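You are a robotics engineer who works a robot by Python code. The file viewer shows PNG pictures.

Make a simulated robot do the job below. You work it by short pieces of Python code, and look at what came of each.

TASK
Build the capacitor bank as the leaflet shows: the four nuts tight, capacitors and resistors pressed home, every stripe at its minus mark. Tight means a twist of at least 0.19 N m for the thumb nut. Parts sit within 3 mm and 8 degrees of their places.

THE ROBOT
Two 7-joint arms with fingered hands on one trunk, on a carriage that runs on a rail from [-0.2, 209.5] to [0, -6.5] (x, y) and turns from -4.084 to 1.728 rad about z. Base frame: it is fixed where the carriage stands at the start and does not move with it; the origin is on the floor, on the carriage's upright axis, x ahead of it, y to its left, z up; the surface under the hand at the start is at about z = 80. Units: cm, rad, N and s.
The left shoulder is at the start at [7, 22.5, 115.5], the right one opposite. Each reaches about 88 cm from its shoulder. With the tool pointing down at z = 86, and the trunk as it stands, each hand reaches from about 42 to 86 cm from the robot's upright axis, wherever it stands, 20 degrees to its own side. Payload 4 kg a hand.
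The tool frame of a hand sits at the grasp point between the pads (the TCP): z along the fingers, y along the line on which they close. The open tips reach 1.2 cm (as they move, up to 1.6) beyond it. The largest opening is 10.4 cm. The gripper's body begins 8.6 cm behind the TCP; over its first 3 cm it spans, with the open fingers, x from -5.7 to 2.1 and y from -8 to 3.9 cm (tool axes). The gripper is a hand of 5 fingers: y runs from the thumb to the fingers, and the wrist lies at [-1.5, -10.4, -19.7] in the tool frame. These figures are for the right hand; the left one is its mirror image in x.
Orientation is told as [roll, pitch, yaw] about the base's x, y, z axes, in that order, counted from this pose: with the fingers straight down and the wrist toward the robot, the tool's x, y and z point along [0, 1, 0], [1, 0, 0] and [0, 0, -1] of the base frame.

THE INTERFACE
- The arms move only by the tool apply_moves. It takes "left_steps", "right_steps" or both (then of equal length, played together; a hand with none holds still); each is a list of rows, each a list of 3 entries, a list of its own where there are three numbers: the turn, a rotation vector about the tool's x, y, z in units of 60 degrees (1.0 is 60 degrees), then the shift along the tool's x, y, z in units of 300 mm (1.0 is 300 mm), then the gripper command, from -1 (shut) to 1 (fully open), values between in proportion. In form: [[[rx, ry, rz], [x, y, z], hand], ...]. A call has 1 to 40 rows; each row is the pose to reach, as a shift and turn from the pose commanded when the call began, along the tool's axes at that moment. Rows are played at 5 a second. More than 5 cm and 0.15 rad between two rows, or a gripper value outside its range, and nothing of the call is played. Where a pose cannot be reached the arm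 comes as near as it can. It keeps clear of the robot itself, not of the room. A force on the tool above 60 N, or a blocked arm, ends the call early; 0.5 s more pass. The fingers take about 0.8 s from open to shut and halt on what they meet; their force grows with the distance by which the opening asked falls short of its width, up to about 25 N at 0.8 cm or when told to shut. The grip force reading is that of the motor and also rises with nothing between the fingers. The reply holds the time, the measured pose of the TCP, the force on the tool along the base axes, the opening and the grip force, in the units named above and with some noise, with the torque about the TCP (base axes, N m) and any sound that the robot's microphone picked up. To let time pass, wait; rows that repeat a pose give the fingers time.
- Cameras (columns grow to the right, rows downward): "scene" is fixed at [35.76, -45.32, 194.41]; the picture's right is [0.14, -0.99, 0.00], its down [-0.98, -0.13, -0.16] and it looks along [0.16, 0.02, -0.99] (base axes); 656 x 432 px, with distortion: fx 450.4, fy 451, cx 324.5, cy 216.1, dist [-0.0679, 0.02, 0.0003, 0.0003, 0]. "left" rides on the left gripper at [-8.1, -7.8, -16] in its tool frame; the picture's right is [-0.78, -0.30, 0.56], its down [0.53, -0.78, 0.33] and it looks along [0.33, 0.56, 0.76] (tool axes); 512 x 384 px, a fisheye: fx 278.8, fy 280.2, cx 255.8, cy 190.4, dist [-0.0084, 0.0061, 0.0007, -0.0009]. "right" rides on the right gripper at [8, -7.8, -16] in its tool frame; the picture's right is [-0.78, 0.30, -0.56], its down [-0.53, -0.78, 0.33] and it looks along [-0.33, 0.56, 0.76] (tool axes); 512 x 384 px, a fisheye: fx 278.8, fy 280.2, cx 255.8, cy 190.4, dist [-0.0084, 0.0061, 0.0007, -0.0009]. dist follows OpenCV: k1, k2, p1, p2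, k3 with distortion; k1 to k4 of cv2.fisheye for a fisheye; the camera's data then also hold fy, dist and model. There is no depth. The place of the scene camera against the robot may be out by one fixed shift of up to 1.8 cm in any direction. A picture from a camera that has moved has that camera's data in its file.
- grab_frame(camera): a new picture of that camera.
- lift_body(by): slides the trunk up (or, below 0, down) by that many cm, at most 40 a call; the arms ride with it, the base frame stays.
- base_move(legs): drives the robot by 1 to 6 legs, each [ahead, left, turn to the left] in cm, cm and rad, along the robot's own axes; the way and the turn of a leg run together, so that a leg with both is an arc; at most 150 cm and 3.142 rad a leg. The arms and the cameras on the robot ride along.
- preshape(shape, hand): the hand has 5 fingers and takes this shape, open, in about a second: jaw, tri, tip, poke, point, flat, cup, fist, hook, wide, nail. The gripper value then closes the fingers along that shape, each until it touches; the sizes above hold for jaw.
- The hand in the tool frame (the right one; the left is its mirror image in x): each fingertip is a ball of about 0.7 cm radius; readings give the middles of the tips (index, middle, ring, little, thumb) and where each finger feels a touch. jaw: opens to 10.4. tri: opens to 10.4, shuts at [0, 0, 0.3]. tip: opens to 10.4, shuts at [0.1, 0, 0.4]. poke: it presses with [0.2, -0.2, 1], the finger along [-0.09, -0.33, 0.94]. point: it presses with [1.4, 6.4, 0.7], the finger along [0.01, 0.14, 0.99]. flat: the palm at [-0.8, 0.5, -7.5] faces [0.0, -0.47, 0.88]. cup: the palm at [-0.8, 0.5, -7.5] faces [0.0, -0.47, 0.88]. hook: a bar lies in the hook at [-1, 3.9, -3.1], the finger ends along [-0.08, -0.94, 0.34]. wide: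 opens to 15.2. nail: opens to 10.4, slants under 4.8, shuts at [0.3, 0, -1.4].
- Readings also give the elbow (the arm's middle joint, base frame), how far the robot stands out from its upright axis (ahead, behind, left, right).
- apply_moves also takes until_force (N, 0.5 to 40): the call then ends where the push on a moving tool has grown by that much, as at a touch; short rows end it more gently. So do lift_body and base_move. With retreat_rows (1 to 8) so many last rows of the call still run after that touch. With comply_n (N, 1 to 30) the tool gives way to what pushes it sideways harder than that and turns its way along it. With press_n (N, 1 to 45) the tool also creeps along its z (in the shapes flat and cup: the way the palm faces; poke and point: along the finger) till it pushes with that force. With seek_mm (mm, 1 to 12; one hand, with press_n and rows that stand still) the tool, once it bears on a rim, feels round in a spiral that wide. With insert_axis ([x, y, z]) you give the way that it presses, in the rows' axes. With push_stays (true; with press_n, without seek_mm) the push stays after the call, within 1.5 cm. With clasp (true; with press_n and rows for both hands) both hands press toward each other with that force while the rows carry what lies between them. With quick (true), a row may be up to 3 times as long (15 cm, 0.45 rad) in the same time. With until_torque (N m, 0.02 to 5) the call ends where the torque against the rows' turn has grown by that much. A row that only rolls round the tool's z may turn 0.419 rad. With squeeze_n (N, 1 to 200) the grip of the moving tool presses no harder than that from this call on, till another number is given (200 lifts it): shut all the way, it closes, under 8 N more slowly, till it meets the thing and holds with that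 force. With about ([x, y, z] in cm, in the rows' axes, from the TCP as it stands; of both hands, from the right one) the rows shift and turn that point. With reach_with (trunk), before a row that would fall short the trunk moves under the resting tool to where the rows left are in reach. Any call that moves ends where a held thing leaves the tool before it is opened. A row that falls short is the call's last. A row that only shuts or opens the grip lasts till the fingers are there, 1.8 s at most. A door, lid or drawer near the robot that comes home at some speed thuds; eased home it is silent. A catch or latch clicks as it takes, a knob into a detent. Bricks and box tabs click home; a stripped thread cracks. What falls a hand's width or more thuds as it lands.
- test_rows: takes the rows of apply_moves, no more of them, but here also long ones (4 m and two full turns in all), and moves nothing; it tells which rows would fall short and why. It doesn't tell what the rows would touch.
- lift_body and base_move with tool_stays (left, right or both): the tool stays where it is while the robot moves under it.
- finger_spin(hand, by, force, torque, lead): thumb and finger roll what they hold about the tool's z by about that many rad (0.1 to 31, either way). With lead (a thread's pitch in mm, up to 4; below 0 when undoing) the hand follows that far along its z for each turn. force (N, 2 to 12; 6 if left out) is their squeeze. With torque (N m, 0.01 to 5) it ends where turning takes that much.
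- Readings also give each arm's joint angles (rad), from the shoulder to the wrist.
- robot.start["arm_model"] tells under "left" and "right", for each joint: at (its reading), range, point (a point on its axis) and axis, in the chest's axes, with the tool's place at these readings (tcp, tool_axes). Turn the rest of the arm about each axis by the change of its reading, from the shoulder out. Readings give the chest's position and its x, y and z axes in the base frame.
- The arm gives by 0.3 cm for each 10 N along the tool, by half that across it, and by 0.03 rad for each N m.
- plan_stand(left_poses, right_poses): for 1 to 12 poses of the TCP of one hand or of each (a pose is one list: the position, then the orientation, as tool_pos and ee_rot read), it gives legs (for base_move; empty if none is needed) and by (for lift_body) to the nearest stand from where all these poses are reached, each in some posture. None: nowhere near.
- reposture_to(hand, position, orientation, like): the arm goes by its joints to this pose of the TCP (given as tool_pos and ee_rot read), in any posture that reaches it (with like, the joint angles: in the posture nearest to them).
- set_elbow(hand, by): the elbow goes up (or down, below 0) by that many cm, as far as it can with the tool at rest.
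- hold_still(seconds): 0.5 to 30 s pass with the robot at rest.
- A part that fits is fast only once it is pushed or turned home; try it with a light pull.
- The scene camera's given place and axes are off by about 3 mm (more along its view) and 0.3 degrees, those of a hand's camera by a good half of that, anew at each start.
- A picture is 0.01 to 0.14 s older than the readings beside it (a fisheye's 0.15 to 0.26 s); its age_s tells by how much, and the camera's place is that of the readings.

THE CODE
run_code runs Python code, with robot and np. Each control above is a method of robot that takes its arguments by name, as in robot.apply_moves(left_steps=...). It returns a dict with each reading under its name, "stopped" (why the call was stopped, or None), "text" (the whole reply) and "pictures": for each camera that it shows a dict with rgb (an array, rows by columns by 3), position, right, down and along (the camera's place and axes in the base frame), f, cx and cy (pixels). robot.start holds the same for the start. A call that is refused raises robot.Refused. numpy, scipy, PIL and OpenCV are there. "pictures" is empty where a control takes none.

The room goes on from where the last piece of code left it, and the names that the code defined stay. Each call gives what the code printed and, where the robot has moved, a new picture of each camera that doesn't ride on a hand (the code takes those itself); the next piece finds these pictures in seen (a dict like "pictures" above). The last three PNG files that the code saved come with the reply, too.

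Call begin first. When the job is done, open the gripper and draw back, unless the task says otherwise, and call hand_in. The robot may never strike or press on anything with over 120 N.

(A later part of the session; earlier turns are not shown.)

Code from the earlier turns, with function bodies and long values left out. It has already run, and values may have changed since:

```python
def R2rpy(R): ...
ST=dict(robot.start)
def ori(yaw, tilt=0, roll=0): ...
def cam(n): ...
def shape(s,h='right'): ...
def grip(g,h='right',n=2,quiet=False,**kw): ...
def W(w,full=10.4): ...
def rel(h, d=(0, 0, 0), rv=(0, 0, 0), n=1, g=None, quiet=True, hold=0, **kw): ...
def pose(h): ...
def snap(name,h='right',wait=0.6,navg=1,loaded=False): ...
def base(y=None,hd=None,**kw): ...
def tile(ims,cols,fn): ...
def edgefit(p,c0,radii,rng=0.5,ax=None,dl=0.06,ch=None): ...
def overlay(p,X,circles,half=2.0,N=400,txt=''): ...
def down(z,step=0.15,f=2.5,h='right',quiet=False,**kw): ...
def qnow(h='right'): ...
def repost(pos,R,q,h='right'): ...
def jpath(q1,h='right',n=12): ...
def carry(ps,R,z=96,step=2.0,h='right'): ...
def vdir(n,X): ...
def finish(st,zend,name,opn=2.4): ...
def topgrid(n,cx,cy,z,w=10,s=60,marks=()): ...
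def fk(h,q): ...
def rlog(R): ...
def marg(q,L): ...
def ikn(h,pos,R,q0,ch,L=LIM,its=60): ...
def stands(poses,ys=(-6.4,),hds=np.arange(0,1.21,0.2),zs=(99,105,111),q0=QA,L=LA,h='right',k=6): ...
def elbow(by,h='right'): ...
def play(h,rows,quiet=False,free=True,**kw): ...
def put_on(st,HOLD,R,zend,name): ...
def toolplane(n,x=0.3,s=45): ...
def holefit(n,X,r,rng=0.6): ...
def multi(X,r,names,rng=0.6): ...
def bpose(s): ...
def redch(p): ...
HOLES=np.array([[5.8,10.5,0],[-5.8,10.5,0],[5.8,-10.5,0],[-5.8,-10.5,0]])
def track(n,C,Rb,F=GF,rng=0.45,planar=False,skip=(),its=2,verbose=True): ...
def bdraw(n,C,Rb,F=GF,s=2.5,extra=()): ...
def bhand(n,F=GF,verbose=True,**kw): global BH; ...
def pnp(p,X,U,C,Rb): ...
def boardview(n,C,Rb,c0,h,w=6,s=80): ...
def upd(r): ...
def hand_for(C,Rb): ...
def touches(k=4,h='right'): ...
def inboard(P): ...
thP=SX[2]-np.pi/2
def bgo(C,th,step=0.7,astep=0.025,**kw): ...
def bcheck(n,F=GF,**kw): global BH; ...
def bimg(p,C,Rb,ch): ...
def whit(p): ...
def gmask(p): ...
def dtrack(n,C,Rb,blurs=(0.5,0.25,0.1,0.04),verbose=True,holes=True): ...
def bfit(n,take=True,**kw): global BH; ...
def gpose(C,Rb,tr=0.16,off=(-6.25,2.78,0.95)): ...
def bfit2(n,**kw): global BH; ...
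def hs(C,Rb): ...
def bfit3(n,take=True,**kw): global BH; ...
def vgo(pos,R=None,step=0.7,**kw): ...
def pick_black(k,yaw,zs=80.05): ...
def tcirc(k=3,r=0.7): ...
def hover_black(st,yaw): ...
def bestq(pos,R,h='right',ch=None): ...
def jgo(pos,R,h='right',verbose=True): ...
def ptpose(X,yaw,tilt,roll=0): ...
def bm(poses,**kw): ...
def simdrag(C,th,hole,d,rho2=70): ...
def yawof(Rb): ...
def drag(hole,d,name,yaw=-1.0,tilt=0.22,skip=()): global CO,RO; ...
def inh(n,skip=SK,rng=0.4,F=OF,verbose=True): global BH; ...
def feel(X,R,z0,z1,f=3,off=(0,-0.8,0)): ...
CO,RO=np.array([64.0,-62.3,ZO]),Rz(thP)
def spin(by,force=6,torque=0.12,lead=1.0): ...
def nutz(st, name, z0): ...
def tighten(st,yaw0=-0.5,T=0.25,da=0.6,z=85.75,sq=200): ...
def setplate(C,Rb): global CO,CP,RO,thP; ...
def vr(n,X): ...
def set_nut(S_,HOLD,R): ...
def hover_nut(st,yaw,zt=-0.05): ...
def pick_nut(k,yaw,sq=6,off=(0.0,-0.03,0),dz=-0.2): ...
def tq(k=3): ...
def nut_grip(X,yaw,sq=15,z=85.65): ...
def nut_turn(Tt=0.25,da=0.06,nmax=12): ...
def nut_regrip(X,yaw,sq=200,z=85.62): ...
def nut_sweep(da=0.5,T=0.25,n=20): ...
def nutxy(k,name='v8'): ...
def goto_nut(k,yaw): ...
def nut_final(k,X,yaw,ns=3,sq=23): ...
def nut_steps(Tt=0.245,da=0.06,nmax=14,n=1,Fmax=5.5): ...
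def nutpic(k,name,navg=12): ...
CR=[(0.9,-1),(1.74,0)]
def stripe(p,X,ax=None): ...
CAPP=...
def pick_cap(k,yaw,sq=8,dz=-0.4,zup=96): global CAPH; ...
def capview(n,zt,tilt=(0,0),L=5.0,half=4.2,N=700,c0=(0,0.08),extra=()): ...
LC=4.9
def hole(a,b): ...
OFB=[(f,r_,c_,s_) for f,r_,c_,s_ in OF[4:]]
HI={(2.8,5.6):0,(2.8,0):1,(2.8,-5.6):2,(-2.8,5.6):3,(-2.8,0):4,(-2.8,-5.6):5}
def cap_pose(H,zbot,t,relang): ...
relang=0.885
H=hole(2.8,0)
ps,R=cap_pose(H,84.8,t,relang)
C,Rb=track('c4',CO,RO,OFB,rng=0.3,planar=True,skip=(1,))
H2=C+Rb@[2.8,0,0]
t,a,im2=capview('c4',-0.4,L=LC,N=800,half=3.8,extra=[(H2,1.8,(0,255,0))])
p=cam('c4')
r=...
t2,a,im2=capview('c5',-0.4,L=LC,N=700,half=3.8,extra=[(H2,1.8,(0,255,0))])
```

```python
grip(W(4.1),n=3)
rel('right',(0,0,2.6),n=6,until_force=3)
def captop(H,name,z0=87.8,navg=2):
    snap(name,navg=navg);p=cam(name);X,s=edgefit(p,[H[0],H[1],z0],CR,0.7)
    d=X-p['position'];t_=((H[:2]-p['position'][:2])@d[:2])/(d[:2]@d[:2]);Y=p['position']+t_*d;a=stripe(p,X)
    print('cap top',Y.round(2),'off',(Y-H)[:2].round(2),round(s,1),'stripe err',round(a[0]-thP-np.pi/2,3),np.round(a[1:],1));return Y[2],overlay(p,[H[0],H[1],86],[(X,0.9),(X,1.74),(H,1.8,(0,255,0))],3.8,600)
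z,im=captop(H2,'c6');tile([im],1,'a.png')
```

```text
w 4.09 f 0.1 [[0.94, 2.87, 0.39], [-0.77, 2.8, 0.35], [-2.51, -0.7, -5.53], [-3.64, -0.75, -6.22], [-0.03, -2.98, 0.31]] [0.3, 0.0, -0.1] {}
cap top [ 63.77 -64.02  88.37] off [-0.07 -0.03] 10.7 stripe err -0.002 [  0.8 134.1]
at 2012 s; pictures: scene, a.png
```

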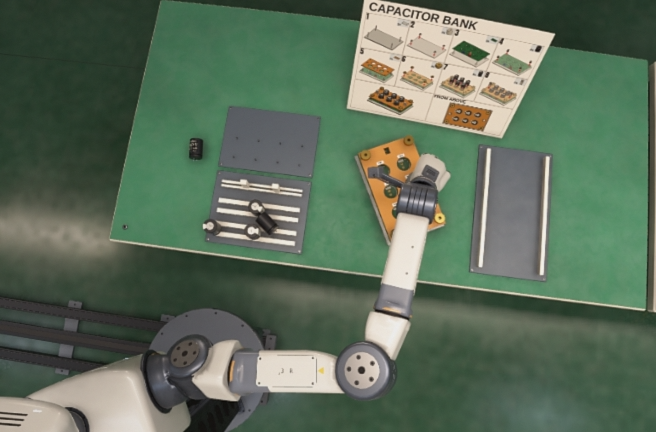

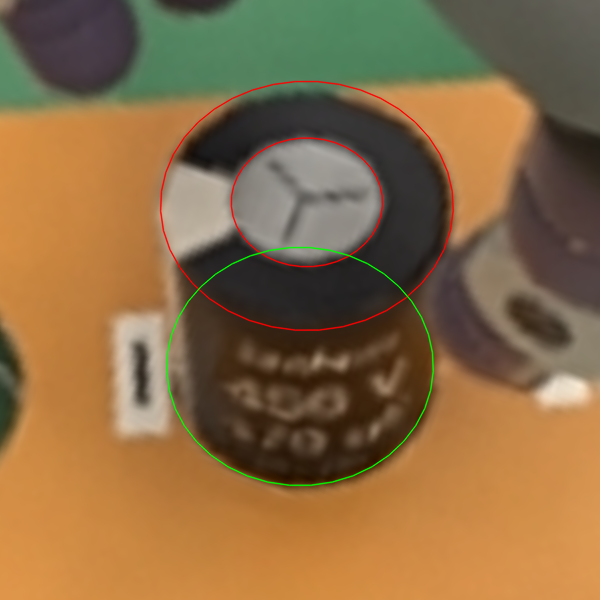

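```python
rel('right',(0,0,1.5),n=2)
shape('poke');upd(robot.hold_still(seconds=0.6));print(ST['right_fingertips'])
PK=np.array([0.2,0.05,1.02])
R=ori(-0.6);T0=H2-R@PK*[1,1,0]
vgo([T0[0],T0[1],90.2],R,0.5,until_force=3)
r=down(88.3,0.08,2.5);print(ST.get('right_touch'))
def push(d=0.08,n=12,fmax=25):
    out=[];z0=pose('right')[0][2]
    for i in range(n):
        r=rel('right',(0,0,-d),n=1,hold=1);F=r['right_contact_force'];out.append((round(z0-d*(i+1),2),r['right_tool_pos'][2],F[2]))
        if F[2]>fmax or np.hypot(F[0],F[1])>6: break
    print(out,F,ST.get('right_touch'))
push(0.08,10,10)
```

```text
poke 0.0 [[0.15, 0.29, 0.43], [-0.92, -0.46, -4.16], [-2.44, -0.73, -4.79], [-3.76, -0.85, -5.48], [1.17, 0.1, -3.79]]
[[0.34, -0.22, 0.25], [-0.96, -0.38, -4.71], [-2.47, -0.74, -5.54], [-3.67, -0.85, -6.15], [0.68, -0.46, -3.88]]
t=2020.2 STOP: stopped in row 19 (right hand): the force on the tool changed by as much as was asked; the commanded pose now lies on the row's line, as far along as the tool got | r [63.85, -63.97, 89.06] [0.002, 0.0, -0.596] F[0.6, 0.6, 1.5] T[0.0, 0.0, 0.0] w0.00 g0.1  {'right_touch': [[0.54, 0.54, 1.21], None, None, None, None]}
[[0.54, 0.54, 1.21], None, None, None, None]
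[(np.float64(88.98), 89.05, 3.5), (np.float64(88.9), 89.06, 3.3), (np.float64(88.82), 88.83, 2.3), (np.float64(88.74), 88.8, 2.9), (np.float64(88.66), 88.74, 5.4), (np.float64(88.58), 88.75, 6.0), (np.float64(88.5), 88.95, 8.2), (np.float64(88.42), 88.82, 7.6), (np.float64(88.34), 88.78, 9.2), (np.float64(88.26), 88.77, 10.0)] [-0.2, 0.4, 10.0] [[0.44, 0.48, 1.04], None, None, None, None]
at 2028 s; pictures: scene
```

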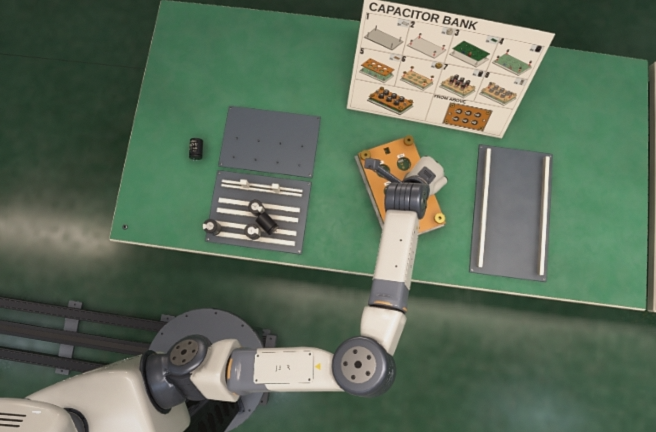

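```python
def push(d=0.08,n=12,fmax=25):
    out=[]
    for i in range(n):
        r=rel('right',(0,0,-d),n=1,hold=1);F=r['right_contact_force'];tz=(ST.get('right_touch') or [[0,0,np.nan]])[0]
        out.append((r['right_tool_pos'][2],None if tz is None else round(r['right_tool_pos'][2]-tz[2],2),F[2]))
        if F[2]>fmax or np.hypot(F[0],F[1])>6: break
    print(out,F,ST.get('right_touch'),ST['right_fingertips'][0])
push(0.08,12,20)
```

```text
[(88.72, 87.59, 9.7), (88.68, 87.58, 9.5), (88.66, 87.47, 10.6), (88.65, 87.52, 10.4), (88.59, 87.46, 12.8), (88.57, 87.6, 11.9), (88.58, 87.59, 13.6), (88.37, 87.23, 13.8), (88.37, 87.32, 13.2), (88.3, 87.37, 12.7), (88.31, 87.31, 14.8), (88.31, 87.35, 17.1)] [-0.9, -0.5, 17.1] [[0.59, 0.51, 0.96], None, None, None, None] [0.15, 0.07, 0.39]
at 2036 s; pictures: scene
```

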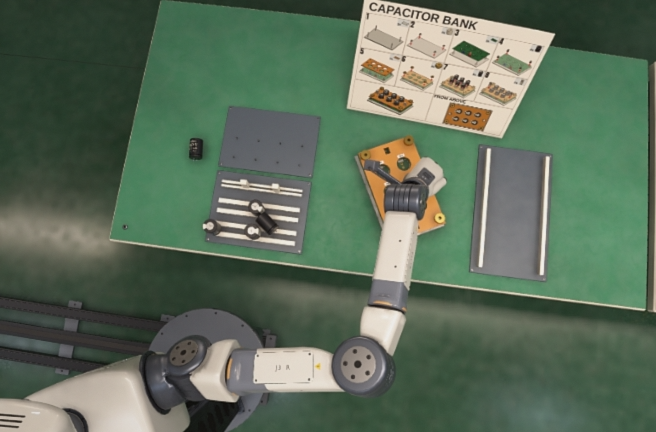

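```python
push(0.1,14,30)
rel('right',(0,0,2.0),n=6)
r=down(87.9,0.08,2.5);print(ST.get('right_touch'))
```

```text
[(88.31, 87.32, 17.8), (88.32, 87.2, 19.8), (88.3, 87.22, 21.8), (88.3, 87.14, 23.0), (88.29, 87.22, 21.7), (88.19, 87.21, 24.2), (88.44, 87.32, 26.8), (88.26, 87.24, 28.3), (88.31, 87.22, 28.7), (88.28, 87.23, 29.6), (88.2, 87.16, 29.4)] [4.0, -4.5, 29.4] [[0.47, 0.22, 1.04], None, None, None, None] [0.28, -0.21, 0.22]
t=2046.5 STOP: stopped in row 4 (right hand): the force on the tool changed by as much as was asked; the commanded pose now lies on the row's line, as far along as the tool got | r [63.63, -64.09, 88.35] [0.0, -0.002, -0.598] F[-0.7, 0.4, 1.8] T[0.0, -0.01, 0.01] w0.00 g0.1  {'right_touch': [[0.49, 0.52, 1.07], None, None, None, None]}
[[0.49, 0.52, 1.07], None, None, None, None]
at 2046 s; pictures: scene
```

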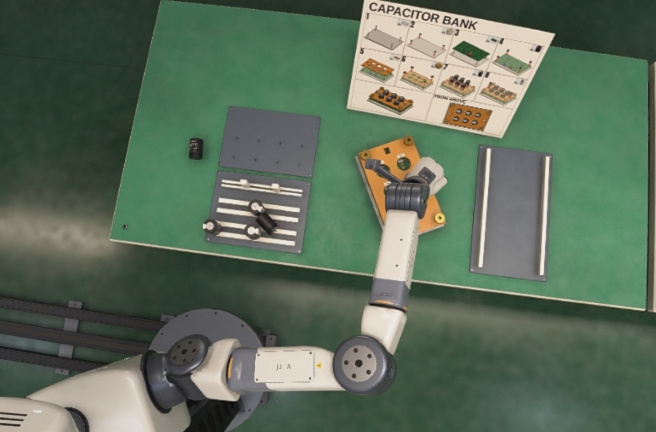

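```python
FILLED={(2.8,0)}
def feats(excl=None):
    F=[]
    for (a,b) in HI:
        if (a,b)==excl: continue
        F.append((np.array([a,b,2.95]),[(0.9,-1)],None,6.0) if (a,b) in FILLED else (np.array([a,b,0.]),[(1.8,1)],'r',5.5))
    for h_ in HOLES: F.append((np.array([h_[0],h_[1],1.65]),[(0.35,0),(1.25,0)],None,8.5))
    return F
def hover_cap(hk,relang,t):
    H=hole(*hk);ps,R=cap_pose(H,91,t,relang);jgo(ps,R)
    snap('c3',navg=3);C,Rb=track('c3',CO,RO,feats(),rng=0.4,planar=True)
    if np.linalg.norm(C-CO)>0.6: raise RuntimeError('plate moved')
    setplate(C,Rb);t,a,im=capview('c3',t[2],N=600,c0=t[:2]);relang=(relang+a-R2rpy(cam('c3')['tR'])[2])/2 if abs(a-R2rpy(cam('c3')['tR'])[2]-relang)<0.3 else relang
    H=hole(*hk);ps,R=cap_pose(H,88,t,relang);vgo(ps,R,0.8)
    ps,R=cap_pose(H,84.8,t,relang);vgo(ps,R,0.4,until_force=2.5)
    snap('c4',navg=3);C,Rb=track('c4',CO,RO,feats(hk),rng=0.3,planar=True);H2=C+Rb@[hk[0],hk[1],0]
    t,a,im2=capview('c4',t[2],L=LC,N=800,half=3.8,c0=t[:2],extra=[(H2,1.8,(0,255,0))])
    p=cam('c4');d=p['tp']+p['tR']@(t+[0,0,LC])-H2;print('hole',H.round(2),H2.round(2),'foot-hole',d.round(2),'stripe err',round(a-thP-np.pi/2,3))
    return H2,d,a-thP-np.pi/2,im2
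def lower_cap(H,d,da=0):
    rel('right',(-d[0],-d[1],0),rv=(0,0,-da),n=1)
    r=rel('right',(0,0,-1.3),n=16,until_force=2.5,quiet=False)
    if r['stopped']: return False
    r=rel('right',(0,0,-1.0),n=14,until_force=3,quiet=False)
    if ST['right_tool_pos'][2]>87.95: return False
    grip(W(4.0),n=3,quiet=True);rel('right',(0,0,2.6),n=6,until_force=3)
    return True
def press_cap(H,yaw=-0.6,ztop=87.85,fmax=23):
    vgo(pose('right')[0]*[1,1,0]+[0,0,92],step=0.8)
    shape('poke');R=ori(yaw);T0=H-R@np.array([0.4,0.4,0])
    vgo([T0[0],T0[1],92],R,0.8);vgo([T0[0],T0[1],ztop+2.0],R,0.5,until_force=3)
    r=down(ztop+0.5,0.08,2.5,quiet=True);z0=r['right_tool_pos'][2]
    push(0.16,20,fmax)
    rel('right',(0,0,2.0),n=6);r=down(z0-1.2,0.08,2.5,quiet=True);z1=r['right_tool_pos'][2]
    print('PRESSED: first touch',z0,'now',z1,'sank',round(z0-z1,2))
    vgo(pose('right')[0]*[1,1,0]+[0,0,95],step=0.8);shape('tri');grip(W(4.7),quiet=True)
vgo(pose('right')[0]*[1,1,0]+[0,0,96],step=0.8);shape('tri');grip(W(4.7),quiet=True)
jgo([58,-50,96],ori(-0.3))
base(y=32,hd=0.35)
im1=pick_cap('cE',0.0)
snap('c2',navg=3);t,a,im2=capview('c2',-0.4,N=600);tile([im1,im2],2,'a.png');print(CAPH)
```

```text
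tri 9.7 [[0.62, 5.37, 0.48], [-0.86, 5.41, 0.47], [-2.47, -0.74, -5.54], [-3.67, -0.85, -6.15], [-0.02, -5.57, 0.31]]
jgo None [57.98, -50.06, 95.97] [ 1.122  2.185 -1.004  1.899  1.487 -1.138  0.672] [16.45, -55.7, 111.94]
t=2056.9 | l [30.15, 81.22, 107.83] [-0.001, 0.004, 0.641] F[0.2, -0.8, -0.1] T[-0.01, -0.02, 0.04] w10.38 g0.1 | r [50.78, -19.81, 95.98] [-0.002, -0.001, -0.456] F[0.1, 0.2, -0.2] T[-0.02, -0.02, 0.03] w4.70 g0.1  
[-0.1, 31.82, 0.347] [0.07, 32.02, 103.31]
jgo None [46.5, -16.35, 94.88] [ 1.445  2.248 -1.157  1.983  1.689 -1.182  0.134] [5.04, -19.63, 106.23]
cE [ 46.39 -16.14  86.3 ] 11.1 [  1.76   0.88 144.6 ]
w 2.9 f 7.9 [[0.92, 2.09, 0.4], [-0.8, 2.16, 0.44], [-2.49, -0.73, -6.24], [-3.68, -0.66, -6.87], [-0.05, -2.14, 0.33]] [0.2, -0.3, 0.1] {'right_touch': [[0.68, 1.6, 0.41], [-0.72, 1.72, 0.35], None, None, [0.04, -1.55, 0.31]]}
cap top in hand [ 0.07  0.1  -0.4 ] 9.4 stripe [  1.76    0.877 133.059] rel 1.758 [[0.67, 1.61, 0.45], [-0.67, 1.65, 0.34], None, None, [-0.02, -1.56, 0.3]]
{'zt': -0.4, 'rel': 1.7629498253400442}
at 2073 s; pictures: scene, a.png
```

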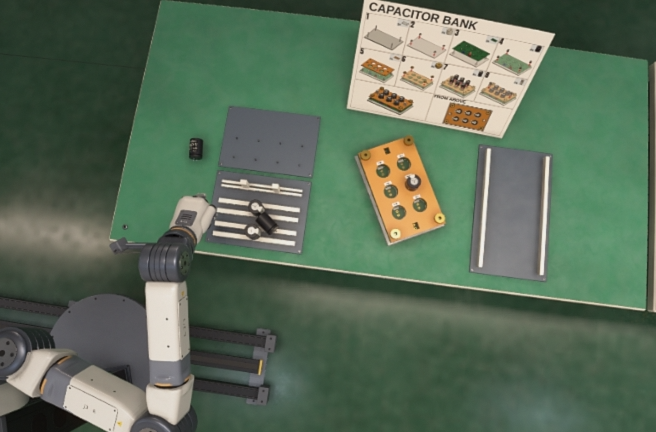

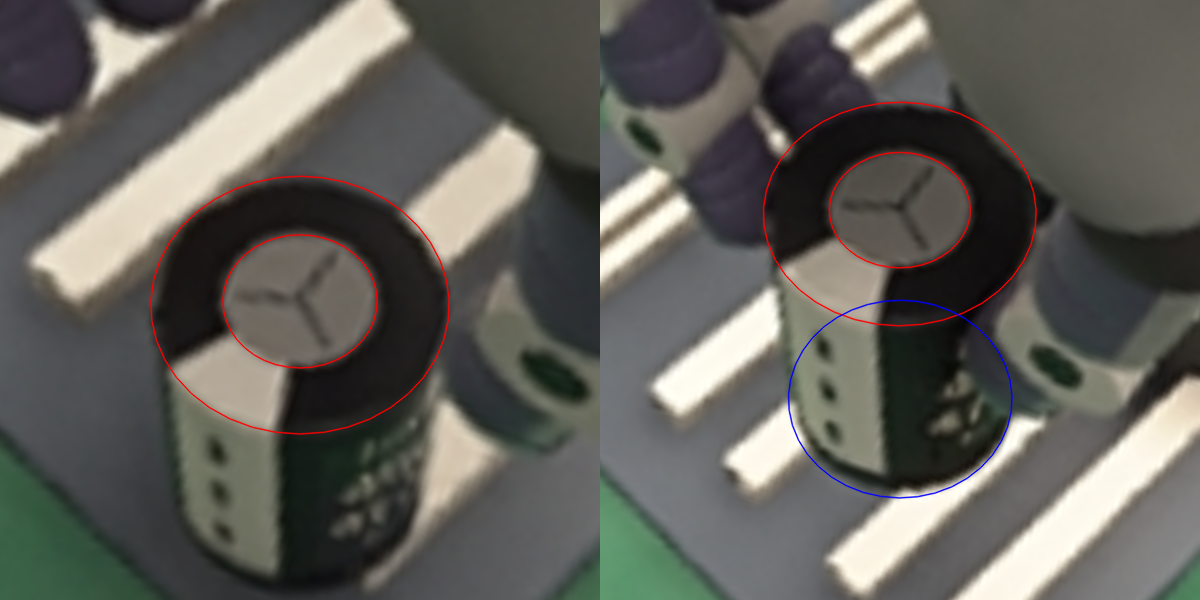

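```python
jgo([56,-20,96],ori(-0.6))
base(y=-6.5,hd=0.5);print(ST['right_tool_pos'])
H2,d,da,im=hover_cap((2.8,5.6),CAPH['rel'],t);tile([im],1,'a.png')
```

```text
jgo None [55.99, -20.14, 95.99] [ 0.761  2.117 -0.799  1.777  1.468 -1.08   0.888] [14.73, -18.54, 116.2]
t=2078.8 | l [22.06, 46.8, 107.83] [0.0, 0.002, 0.798] F[0.6, 0.5, -0.7] T[-0.02, 0.0, 0.0] w10.38 g0.1 | r [63.41, -49.09, 95.99] [0.001, 0.0, -0.444] F[-0.5, -0.5, -0.1] T[0.0, 0.04, 0.02] w2.98 g7.6  {'right_touch': [[0.67, 1.59, 0.35], [-0.73, 1.64, 0.34], None, None, [-0.04, -1.57, 0.35]]}
[-0.19, -6.57, 0.503] [-0.02, -6.46, 103.35]
[63.46, -49.11, 95.95]
jgo None [68.75, -61.36, 95.54] [ 0.028  2.077 -0.452  1.196  1.559 -1.25   1.396] [32.64, -49.08, 119.08]
c3 C [ 62.71 -61.62  84.25] rpy [-0.      0.     -1.0993] n 7 inl 7 med err 0.19 [0, 3]
cap top in hand [ 0.03  0.08 -0.4 ] 9.8 stripe [ 0.451  0.953 83.797] rel 1.739 [[0.76, 1.6, 0.26], [-0.66, 1.71, 0.43], None, None, [0.02, -1.58, 0.35]]
c4 C [ 62.61 -61.62  84.25] rpy [-0.      0.     -1.0967] n 6 inl 5 med err 0.33 [2, 3]
cap top in hand [ 0.03  0.08 -0.4 ] 10.0 stripe [ 0.472  0.93  78.155] rel 1.757 [[0.6, 1.66, 0.38], [-0.63, 1.63, 0.31], None, None, [-0.01, -1.75, 0.37]]
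hole [ 68.97 -61.57  84.25] [ 68.87 -61.55  84.25] foot-hole [ 0.17 -0.05  0.53] stripe err 0.0
at 2087 s; pictures: scene, a.png
```

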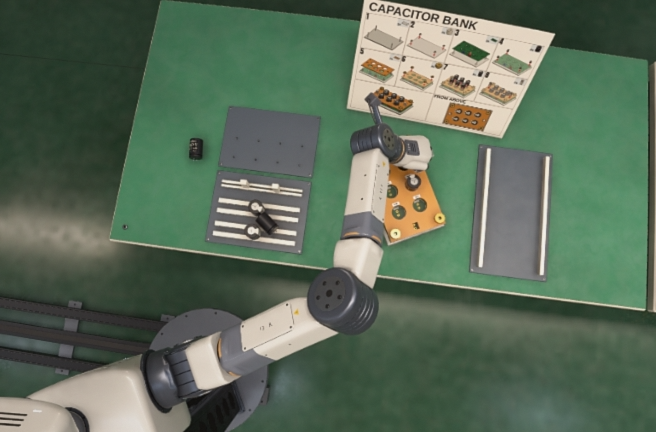

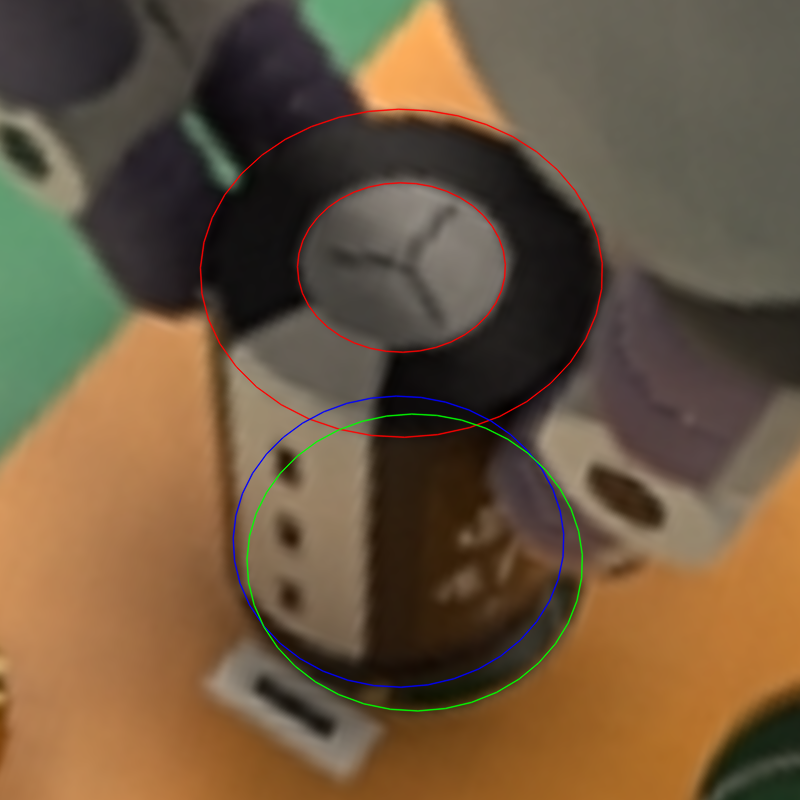

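```python
ok=lower_cap(H2,d);print(ok)
z,im=captop(H2,'c6');tile([im],1,'a.png')
```

```text
t=2090.7 | r [68.81, -61.44, 87.97] [0.007, -0.009, -1.288] F[-0.3, 0.3, -1.1] T[-0.02, 0.02, 0.0] w2.72 g8.2  {'right_touch': [[0.71, 1.61, 0.38], [-0.62, 1.7, 0.43], None, None, [-0.01, -1.67, 0.29]]}
t=2094.1 STOP: stopped in row 14 (right hand): the force on the tool changed by as much as was asked; the commanded pose now lies on the row's line, as far along as the tool got | r [68.71, -61.53, 87.34] [0.004, -0.003, -1.281] F[-0.7, -0.2, 1.0] T[0.0, -0.03, -0.01] w2.87 g8.2  {'right_touch': [[0.69, 1.63, 0.41], [-0.65, 1.67, 0.4], None, None, [0.0, -1.71, 0.25]]}
True
cap top [ 68.85 -61.54  87.74] off [-0.03  0.02] 12.1 stripe err -0.029 [ 0.9 86.5]
at 2098 s; pictures: scene, a.png
```

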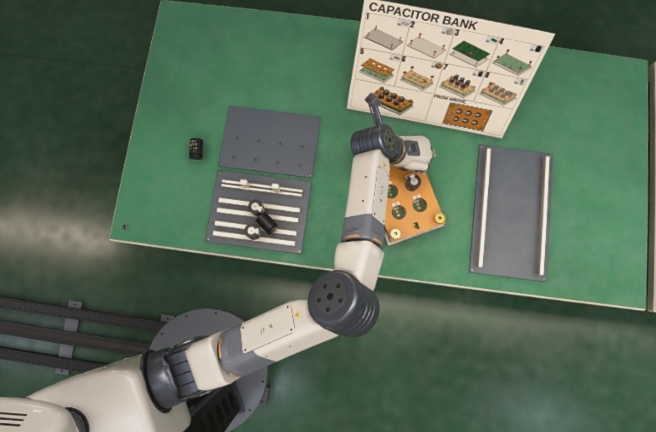

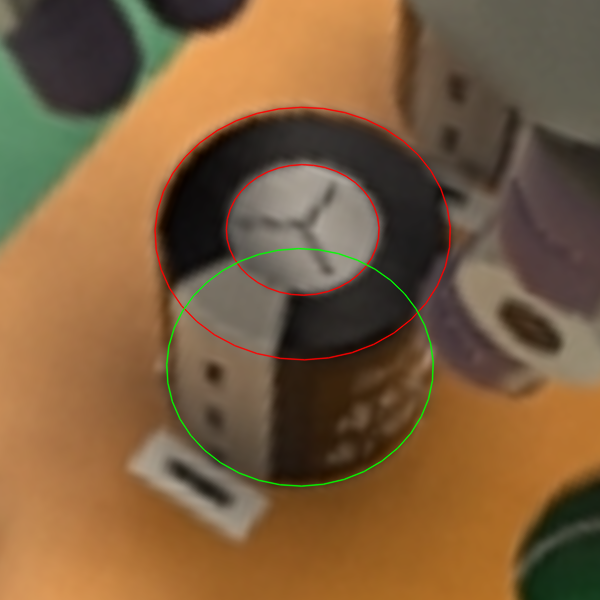

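```python
press_cap(H2,yaw=-0.9);FILLED.add((2.8,5.6))
```

```text
poke 0.01 [[0.22, 0.33, 0.37], [-0.89, -0.27, -4.16], [-2.47, -0.79, -4.89], [-3.8, -0.87, -5.65], [1.1, 0.18, -3.88]]
t=2107.9 STOP: stopped in row 16 (right hand): the force on the tool changed by as much as was asked; the commanded pose now lies on the row's line, as far along as the tool got | r [68.34, -61.49, 88.8] [-0.003, -0.004, -0.901] F[0.1, -0.1, -0.1] T[-0.02, -0.03, -0.01] w0.01 g0.0  
[(88.81, 87.71, 1.4), (88.75, 87.65, 3.4), (88.75, 87.75, 6.0), (88.75, 87.6, 7.6), (88.6, 87.59, 8.3), (88.65, 87.5, 10.8), (88.63, 87.56, 12.2), (88.41, 87.26, 11.7), (88.34, 87.24, 11.8), (88.34, 87.24, 15.2), (88.37, 87.25, 16.2), (88.16, 87.09, 17.1), (88.17, 87.03, 19.2), (88.16, 87.1, 21.8), (88.14, 87.05, 24.2)] [3.2, 0.5, 24.2] [[0.5, 0.36, 1.09], None, None, None, None] [0.16, 0.02, 0.35]
t=2121.9 STOP: stopped in row 6 (right hand): the force on the tool changed by as much as was asked; the commanded pose now lies on the row's line, as far along as the tool got | r [68.32, -61.57, 88.43] [-0.004, 0.003, -0.902] F[-0.1, 0.5, 0.7] T[0.02, -0.03, 0.0] w0.01 g0.0  {'right_touch': [[0.48, 0.38, 1.08], None, None, None, None]}
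PRESSED: first touch 88.8 now 88.43 sank 0.37
tri 9.47 [[0.84, 5.63, 0.34], [-1.03, 5.37, 0.53], [-2.49, -0.65, -5.57], [-3.75, -0.98, -6.2], [0.01, -5.53, 0.2]]
at 2127 s; pictures: scene
```

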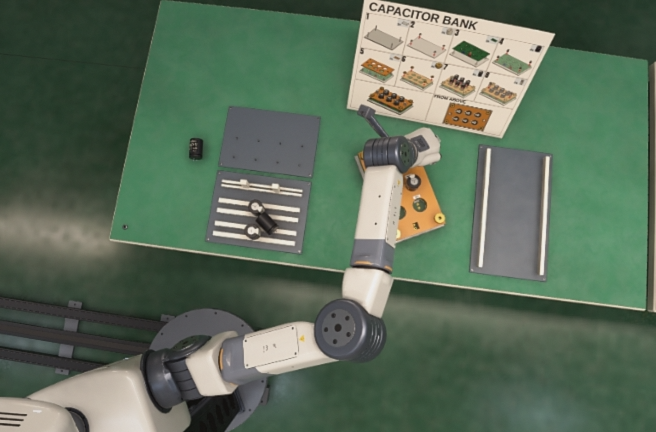

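```python
jgo([58,-50,96],ori(-0.5))
base(y=34,hd=0.35)
jgo([50,-37,95],ori(-0.7));snap('y6',navg=3)
jgo([44,-30,95],ori(-1.9));snap('y7',navg=3)
tile([topgrid('y6',49.5,-29,83.1,w=12,s=75),topgrid('y7',49.5,-29,83.1,w=12,s=75)],2,'a.png');print(cam('y6')['position'],cam('y7')['position'])
```

```text
jgo None [58.08, -50.1, 96.01] [ 1.04   2.192 -0.965  1.934  1.4   -1.19   0.932] [17.04, -55.28, 113.92]
t=2133.2 | l [29.28, 83.45, 107.91] [0.001, 0.002, 0.656] F[0.5, 0.8, 0.5] T[0.01, -0.03, -0.02] w10.38 g0.1 | r [51.44, -17.03, 95.98] [0.0, -0.004, -0.641] F[-1.7, -0.1, -0.4] T[-0.05, -0.01, -0.01] w4.74 g0.0  
[0.43, 34.18, 0.363] [-0.02, 34.06, 103.46]
jgo None [50.05, -37.0, 95.04] [ 1.087  2.11  -1.133  1.293  1.585 -1.04   0.36 ] [12.48, -17.44, 111.71]
jgo None [44.0, -30.04, 95.0] [ 0.553  2.255 -0.93   1.613  1.51  -1.487  1.859] [15.19, -13.33, 121.36]
[ 49.06601877 -25.88976335 111.09576906] [ 54.09929457 -25.18379415 111.15259631]
at 2140 s; pictures: scene, a.png
```

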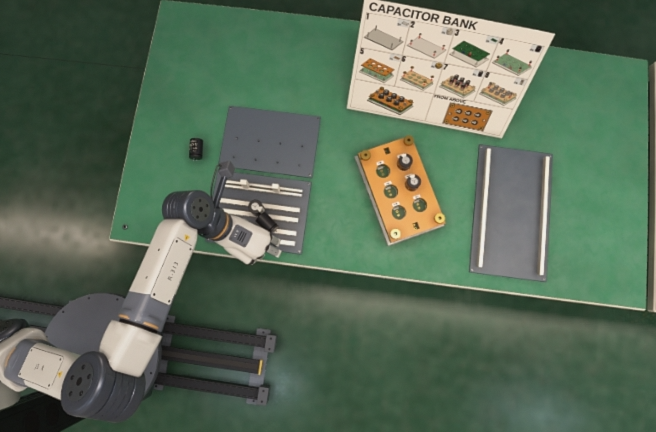

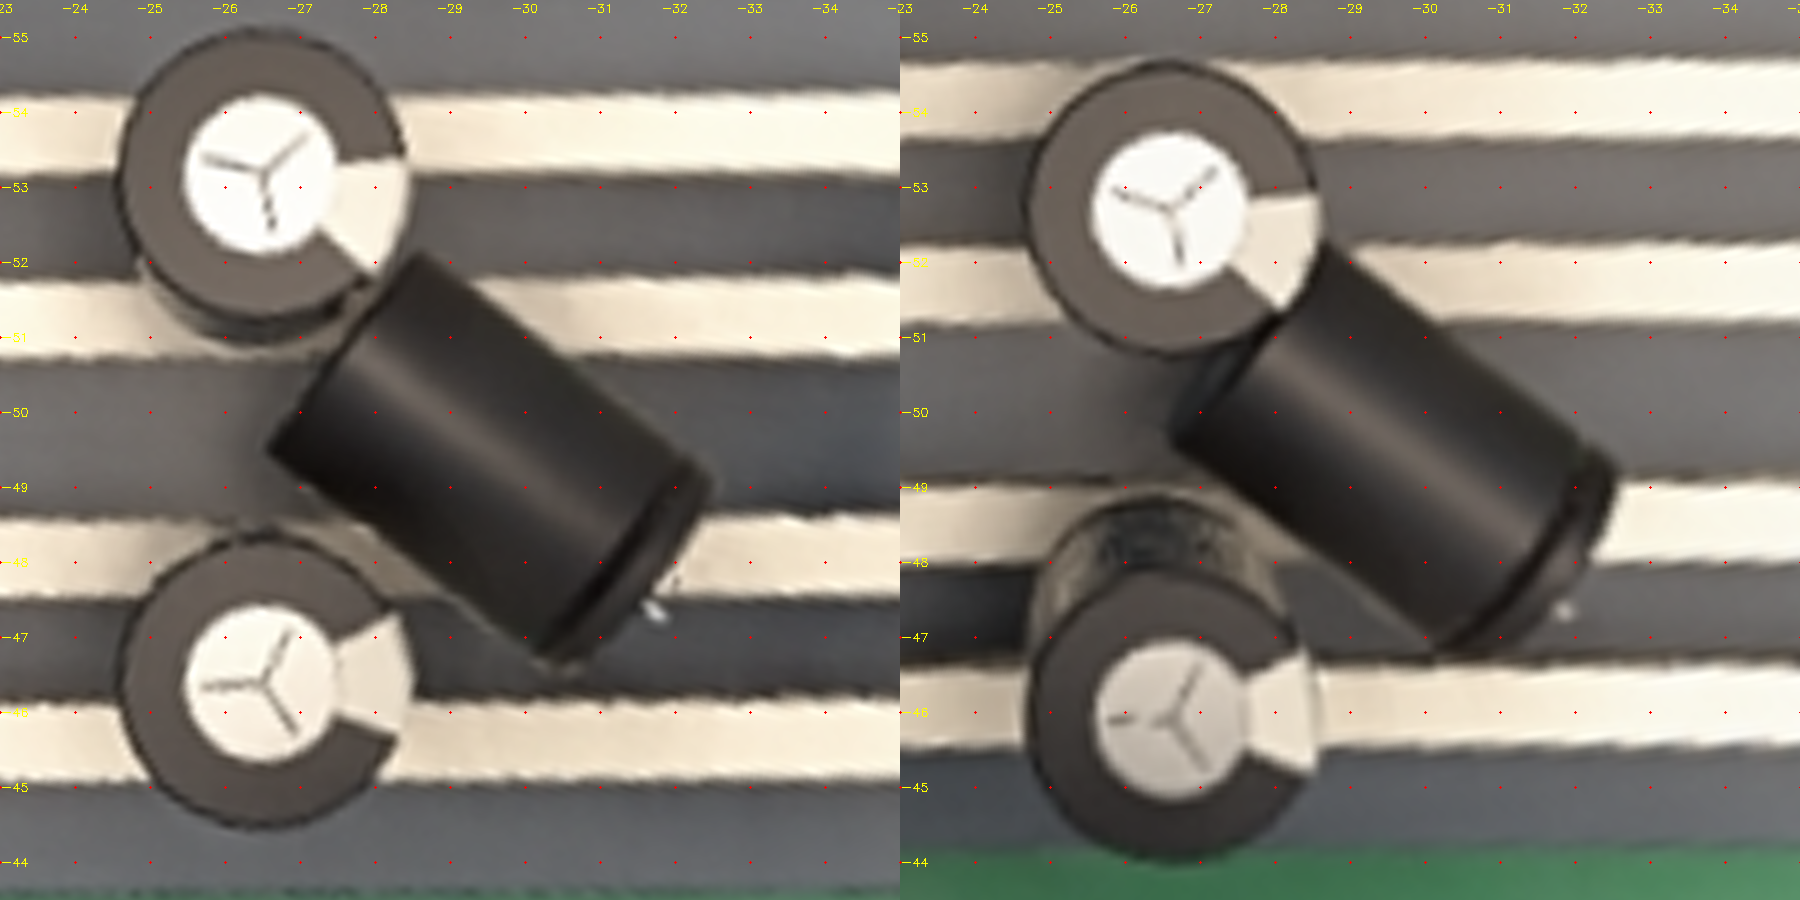

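```python
im1=pick_cap('cC',-2.1)
snap('c2',navg=3);t,a,im2=capview('c2',-0.4,N=600);tile([im1,im2],2,'a.png');print(CAPH)
```

```text
jgo None [46.89, -26.37, 95.12] [ 0.272  2.257 -0.756  1.562  1.684 -1.546  2.079] [20.22, -11.28, 123.41]
cC [ 46.82 -26.52  86.3 ] 11.8 [ -1.54   0.84 141.03]
w 2.94 f 7.8 [[0.94, 2.06, 0.37], [-0.89, 2.2, 0.37], [-2.44, -0.81, -6.33], [-3.65, -0.85, -6.86], [0.04, -2.22, 0.27]] [-0.2, -1.2, -0.5] {'right_touch': [[0.76, 1.56, 0.37], [-0.7, 1.69, 0.38], None, None, [-0.01, -1.65, 0.33]]}
cap top in hand [-0.02  0.1  -0.4 ] 9.9 stripe [-1.544  0.837 95.62 ] rel 0.559 [[0.74, 1.56, 0.41], [-0.67, 1.68, 0.41], None, None, [0.05, -1.5, 0.25]]
{'zt': -0.4, 'rel': 0.5638051526242325}
at 2155 s; pictures: scene, a.png
```

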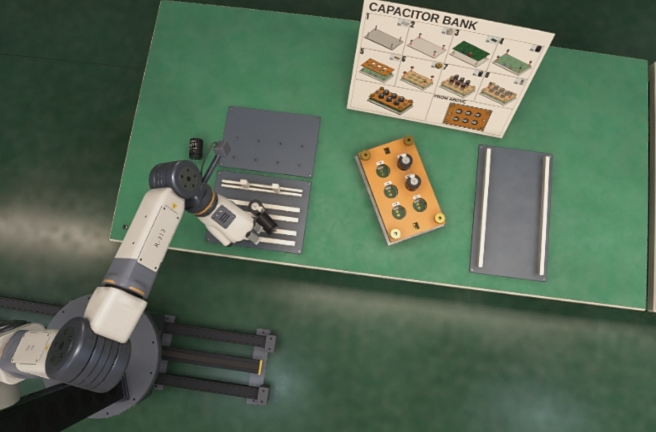

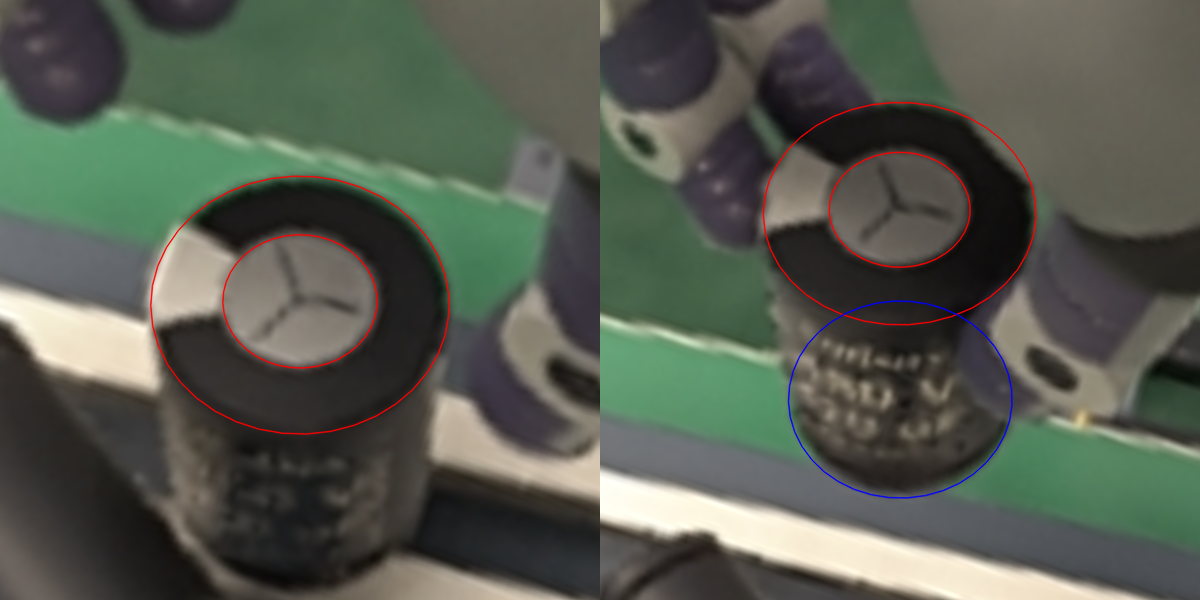

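```python
jgo([52,-20,96.5],ori(-1.2));jgo([56,-18,96.5],ori(-0.4))
base(y=-6.5,hd=0.5);print(ST['right_tool_pos'])
H2,d,da,im=hover_cap((-2.8,5.6),CAPH['rel'],t);tile([im],1,'a.png')
```

```text
jgo None [52.02, -20.01, 96.49] [ 0.656  2.185 -0.756  1.822  1.384 -1.367  1.489] [15.31, -14.68, 118.68]
jgo None [56.01, -17.98, 96.55] [ 0.883  2.124 -0.883  1.733  1.574 -1.035  0.588] [13.9, -16.79, 114.54]
t=2162.8 | l [22.33, 46.57, 107.9] [0.0, 0.002, 0.791] F[0.0, 0.8, 0.2] T[-0.04, -0.03, 0.0] w10.38 g0.1 | r [62.59, -50.52, 96.47] [-0.005, 0.0, -0.267] F[-0.4, -0.8, -0.6] T[-0.02, -0.01, 0.02] w2.75 g8.0  {'right_touch': [[0.72, 1.64, 0.39], [-0.72, 1.63, 0.38], None, None, [0.01, -1.56, 0.22]]}
[-0.19, -6.44, 0.493] [-0.04, -6.26, 103.44]
[62.6, -50.54, 96.47]
jgo None [66.44, -56.58, 95.39] [ 0.782  2.037 -0.88   1.393  1.85  -0.942  0.077] [24.12, -54.26, 114.03]
c3 C [ 62.59 -61.55  84.25] rpy [ 0.      0.     -1.0992] n 6 inl 6 med err 0.1 [1, 2, 3]
cap top in hand [ 0.01  0.05 -0.4 ] 10.5 stripe [  0.456   0.859 121.047] rel 0.546 [[0.66, 1.61, 0.4], [-0.63, 1.64, 0.37], None, None, [0.06, -1.6, 0.34]]
c4 C [ 62.51 -61.54  84.25] rpy [-0.      0.     -1.0931] n 4 inl 3 med err 0.27 [1, 2, 3]
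cap top in hand [ 0.03  0.06 -0.4 ] 9.9 stripe [  0.453   0.856 113.94 ] rel 0.541 [[0.67, 1.65, 0.4], [-0.69, 1.72, 0.43], None, None, [-0.07, -1.62, 0.32]]
hole [ 66.31 -56.51  84.25] [ 66.2  -56.48  84.25] foot-hole [ 0.14 -0.04  0.53] stripe err -0.019
at 2170 s; pictures: scene, a.png
```

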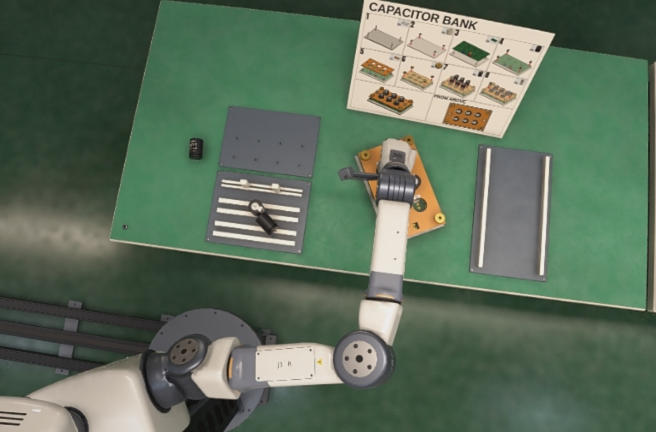

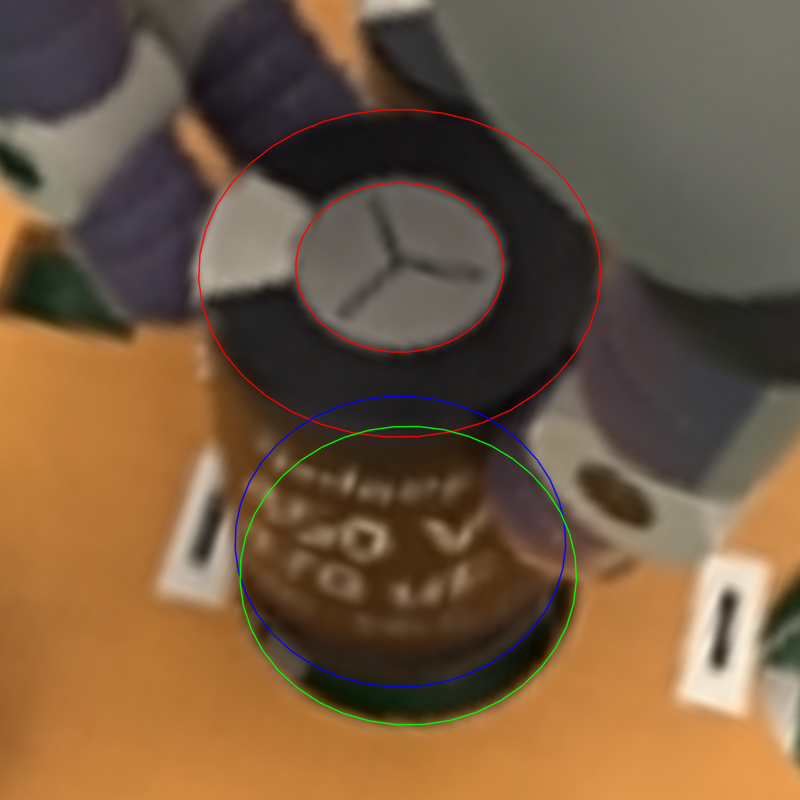

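```python
ok=lower_cap(H2,d*0.85,da*0.7);print(ok)
z,im=captop(H2,'c6');tile([im],1,'a.png')
if ok and z<88.2:
    press_cap(H2,yaw=-0.5);FILLED.add((-2.8,5.6))
```

```text
t=2174.0 | r [66.06, -56.34, 88.03] [0.008, 0.0, -0.072] F[1.6, -1.1, -0.5] T[-0.02, 0.03, -0.02] w2.72 g8.0  {'right_touch': [[0.69, 1.65, 0.25], [-0.76, 1.77, 0.37], None, None, [0.03, -1.59, 0.27]]}
t=2177.2 STOP: stopped in row 13 (right hand): the force on the tool changed by as much as was asked; the commanded pose now lies on the row's line, as far along as the tool got | r [66.11, -56.43, 87.41] [0.007, 0.0, -0.072] F[1.1, 0.0, 0.1] T[-0.01, 0.01, -0.04] w2.55 g8.4  {'right_touch': [[0.78, 1.57, 0.41], [-0.67, 1.7, 0.37], None, None, [0.14, -1.59, 0.31]]}
True
cap top [ 66.13 -56.53  87.57] off [-0.07 -0.06] 11.3 stripe err -0.023 [  0.9 146.9]
poke 0.0 [[0.16, 0.59, 0.51], [-0.85, -0.32, -4.49], [-2.44, -0.7, -5.05], [-3.9, -0.86, -5.37], [0.9, 0.03, -3.84]]
t=2190.7 STOP: stopped in row 15 (right hand): the force on the tool changed by as much as was asked; the commanded pose now lies on the row's line, as far along as the tool got | r [65.62, -56.74, 88.96] [-0.003, 0.005, -0.504] F[1.1, 0.4, 0.8] T[0.02, 0.01, -0.03] w0.00 g0.1  
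[(88.93, 87.85, 2.8), (88.81, 87.73, 4.0), (88.79, 87.84, 6.1), (88.64, 87.76, 8.1), (88.61, 87.63, 9.5), (88.66, 87.63, 10.9), (88.47, 87.42, 11.2), (88.51, 87.47, 13.6), (88.32, 87.28, 13.0), (88.34, 87.41, 15.1), (88.21, 87.21, 14.6)] [5.7, -4.4, 14.6] [[0.47, 0.26, 1.0], None, None, None, None] [0.26, 0.01, 0.23]
t=2203.6 STOP: stopped in row 15 (right hand): the force on the tool changed by as much as was asked; the commanded pose now lies on the row's line, as far along as the tool got | r [65.59, -56.71, 88.3] [-0.002, 0.002, -0.503] F[-0.3, 0.3, 2.3] T[0.0, 0.0, 0.01] w0.00 g0.0  {'right_touch': [[0.53, 0.47, 1.1], None, None, None, None]}
PRESSED: first touch 88.96 now 88.3 sank 0.66
tri 9.66 [[0.7, 5.66, 0.39], [-0.86, 5.31, 0.56], [-2.54, -0.65, -5.5], [-3.67, -0.89, -6.12], [0.03, -5.6, 0.27]]
at 2209 s; pictures: scene, a.png
```

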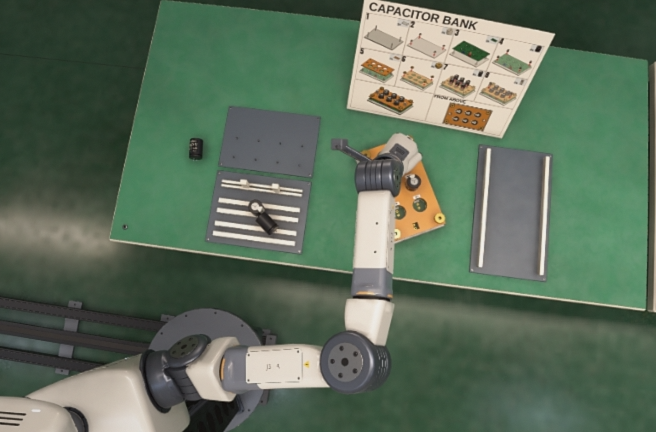

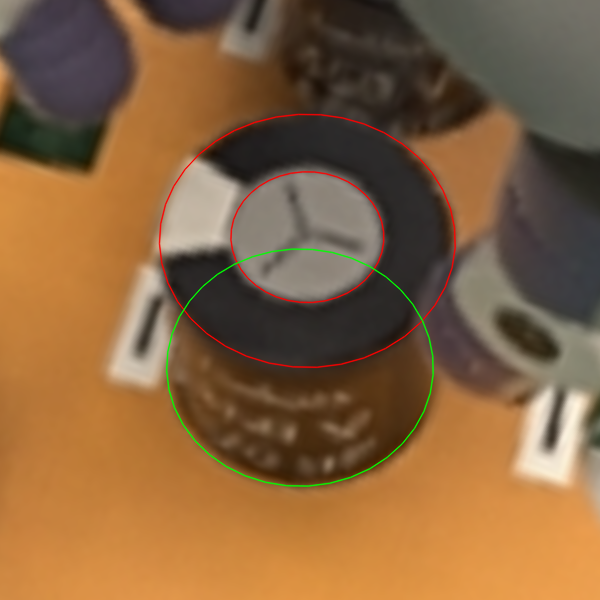

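```python
def push(d=0.08,n=12,fmax=25):
    out=[];F=np.zeros(3)
    for i in range(n):
        s=0.012*F[:2]*(np.hypot(F[0],F[1])>1.5)
        r=rel('right',(s[0],s[1],-d),n=1,hold=1);F=np.array(r['right_contact_force']);tz=(ST.get('right_touch') or [[0,0,np.nan]])[0]
        out.append((r['right_tool_pos'][2],None if tz is None else round(r['right_tool_pos'][2]-tz[2],2),float(F[2])))
        if F[2]>fmax or np.hypot(F[0],F[1])>9: break
    print(out,F,ST.get('right_touch'),ST['right_fingertips'][0])
jgo([58,-50,96],ori(-0.5))
base(y=36,hd=0.45)
jgo([52,-24,96],ori(-1.4))
CAPP['cA']=np.array([52.82,-26.45,86.3])
im1=pick_cap('cA',-2.3,dz=-0.2)
snap('c2',navg=3);t,a,im2=capview('c2',-0.2,N=600);tile([im1,im2],2,'a.png');print(CAPH)
```

```text
jgo None [58.06, -49.94, 95.9] [ 1.035  2.182 -0.956  1.922  1.41  -1.194  0.92 ] [17.15, -55.43, 113.49]
t=2213.8 | l [24.26, 87.7, 107.9] [0.001, 0.0, 0.754] F[0.9, -0.7, 0.0] T[0.04, -0.04, -0.01] w10.38 g0.0 | r [56.28, -9.94, 95.95] [0.005, 0.003, -0.532] F[-0.1, 0.0, 0.8] T[0.02, -0.03, 0.01] w4.71 g0.0  
[-0.22, 35.65, 0.467] [-0.09, 35.75, 103.39]
jgo None [52.07, -24.06, 95.88] [ 0.785  2.232 -0.97   1.649  1.37  -1.391  1.489] [16.99, -12.31, 118.2]
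jgo None [52.8, -26.4, 95.03] [-0.028  2.231 -0.796  1.189  1.944 -1.522  2.044] [30.15, -5.5, 123.13]
cA [ 52.86 -26.52  86.3 ] 11.3 [ -1.92   0.84 128.46]
w 2.58 f 8.1 [[0.9, 2.0, 0.35], [-0.92, 2.13, 0.38], [-2.56, -0.75, -6.32], [-3.54, -0.69, -6.75], [-0.02, -2.28, 0.32]] [0.6, -0.4, -0.6] {'right_touch': [[0.66, 1.47, 0.42], [-0.87, 1.59, 0.34], None, None, [-0.09, -1.7, 0.32]]}
cap top in hand [-0.11 -0.03 -0.2 ] 10.0 stripe [-1.945  0.829 89.823] rel 0.354 [[0.58, 1.44, 0.36], [-0.73, 1.69, 0.4], None, None, [-0.02, -1.74, 0.25]]
{'zt': -0.2, 'rel': 0.38275579223375855}
at 2233 s; pictures: scene, a.png
```

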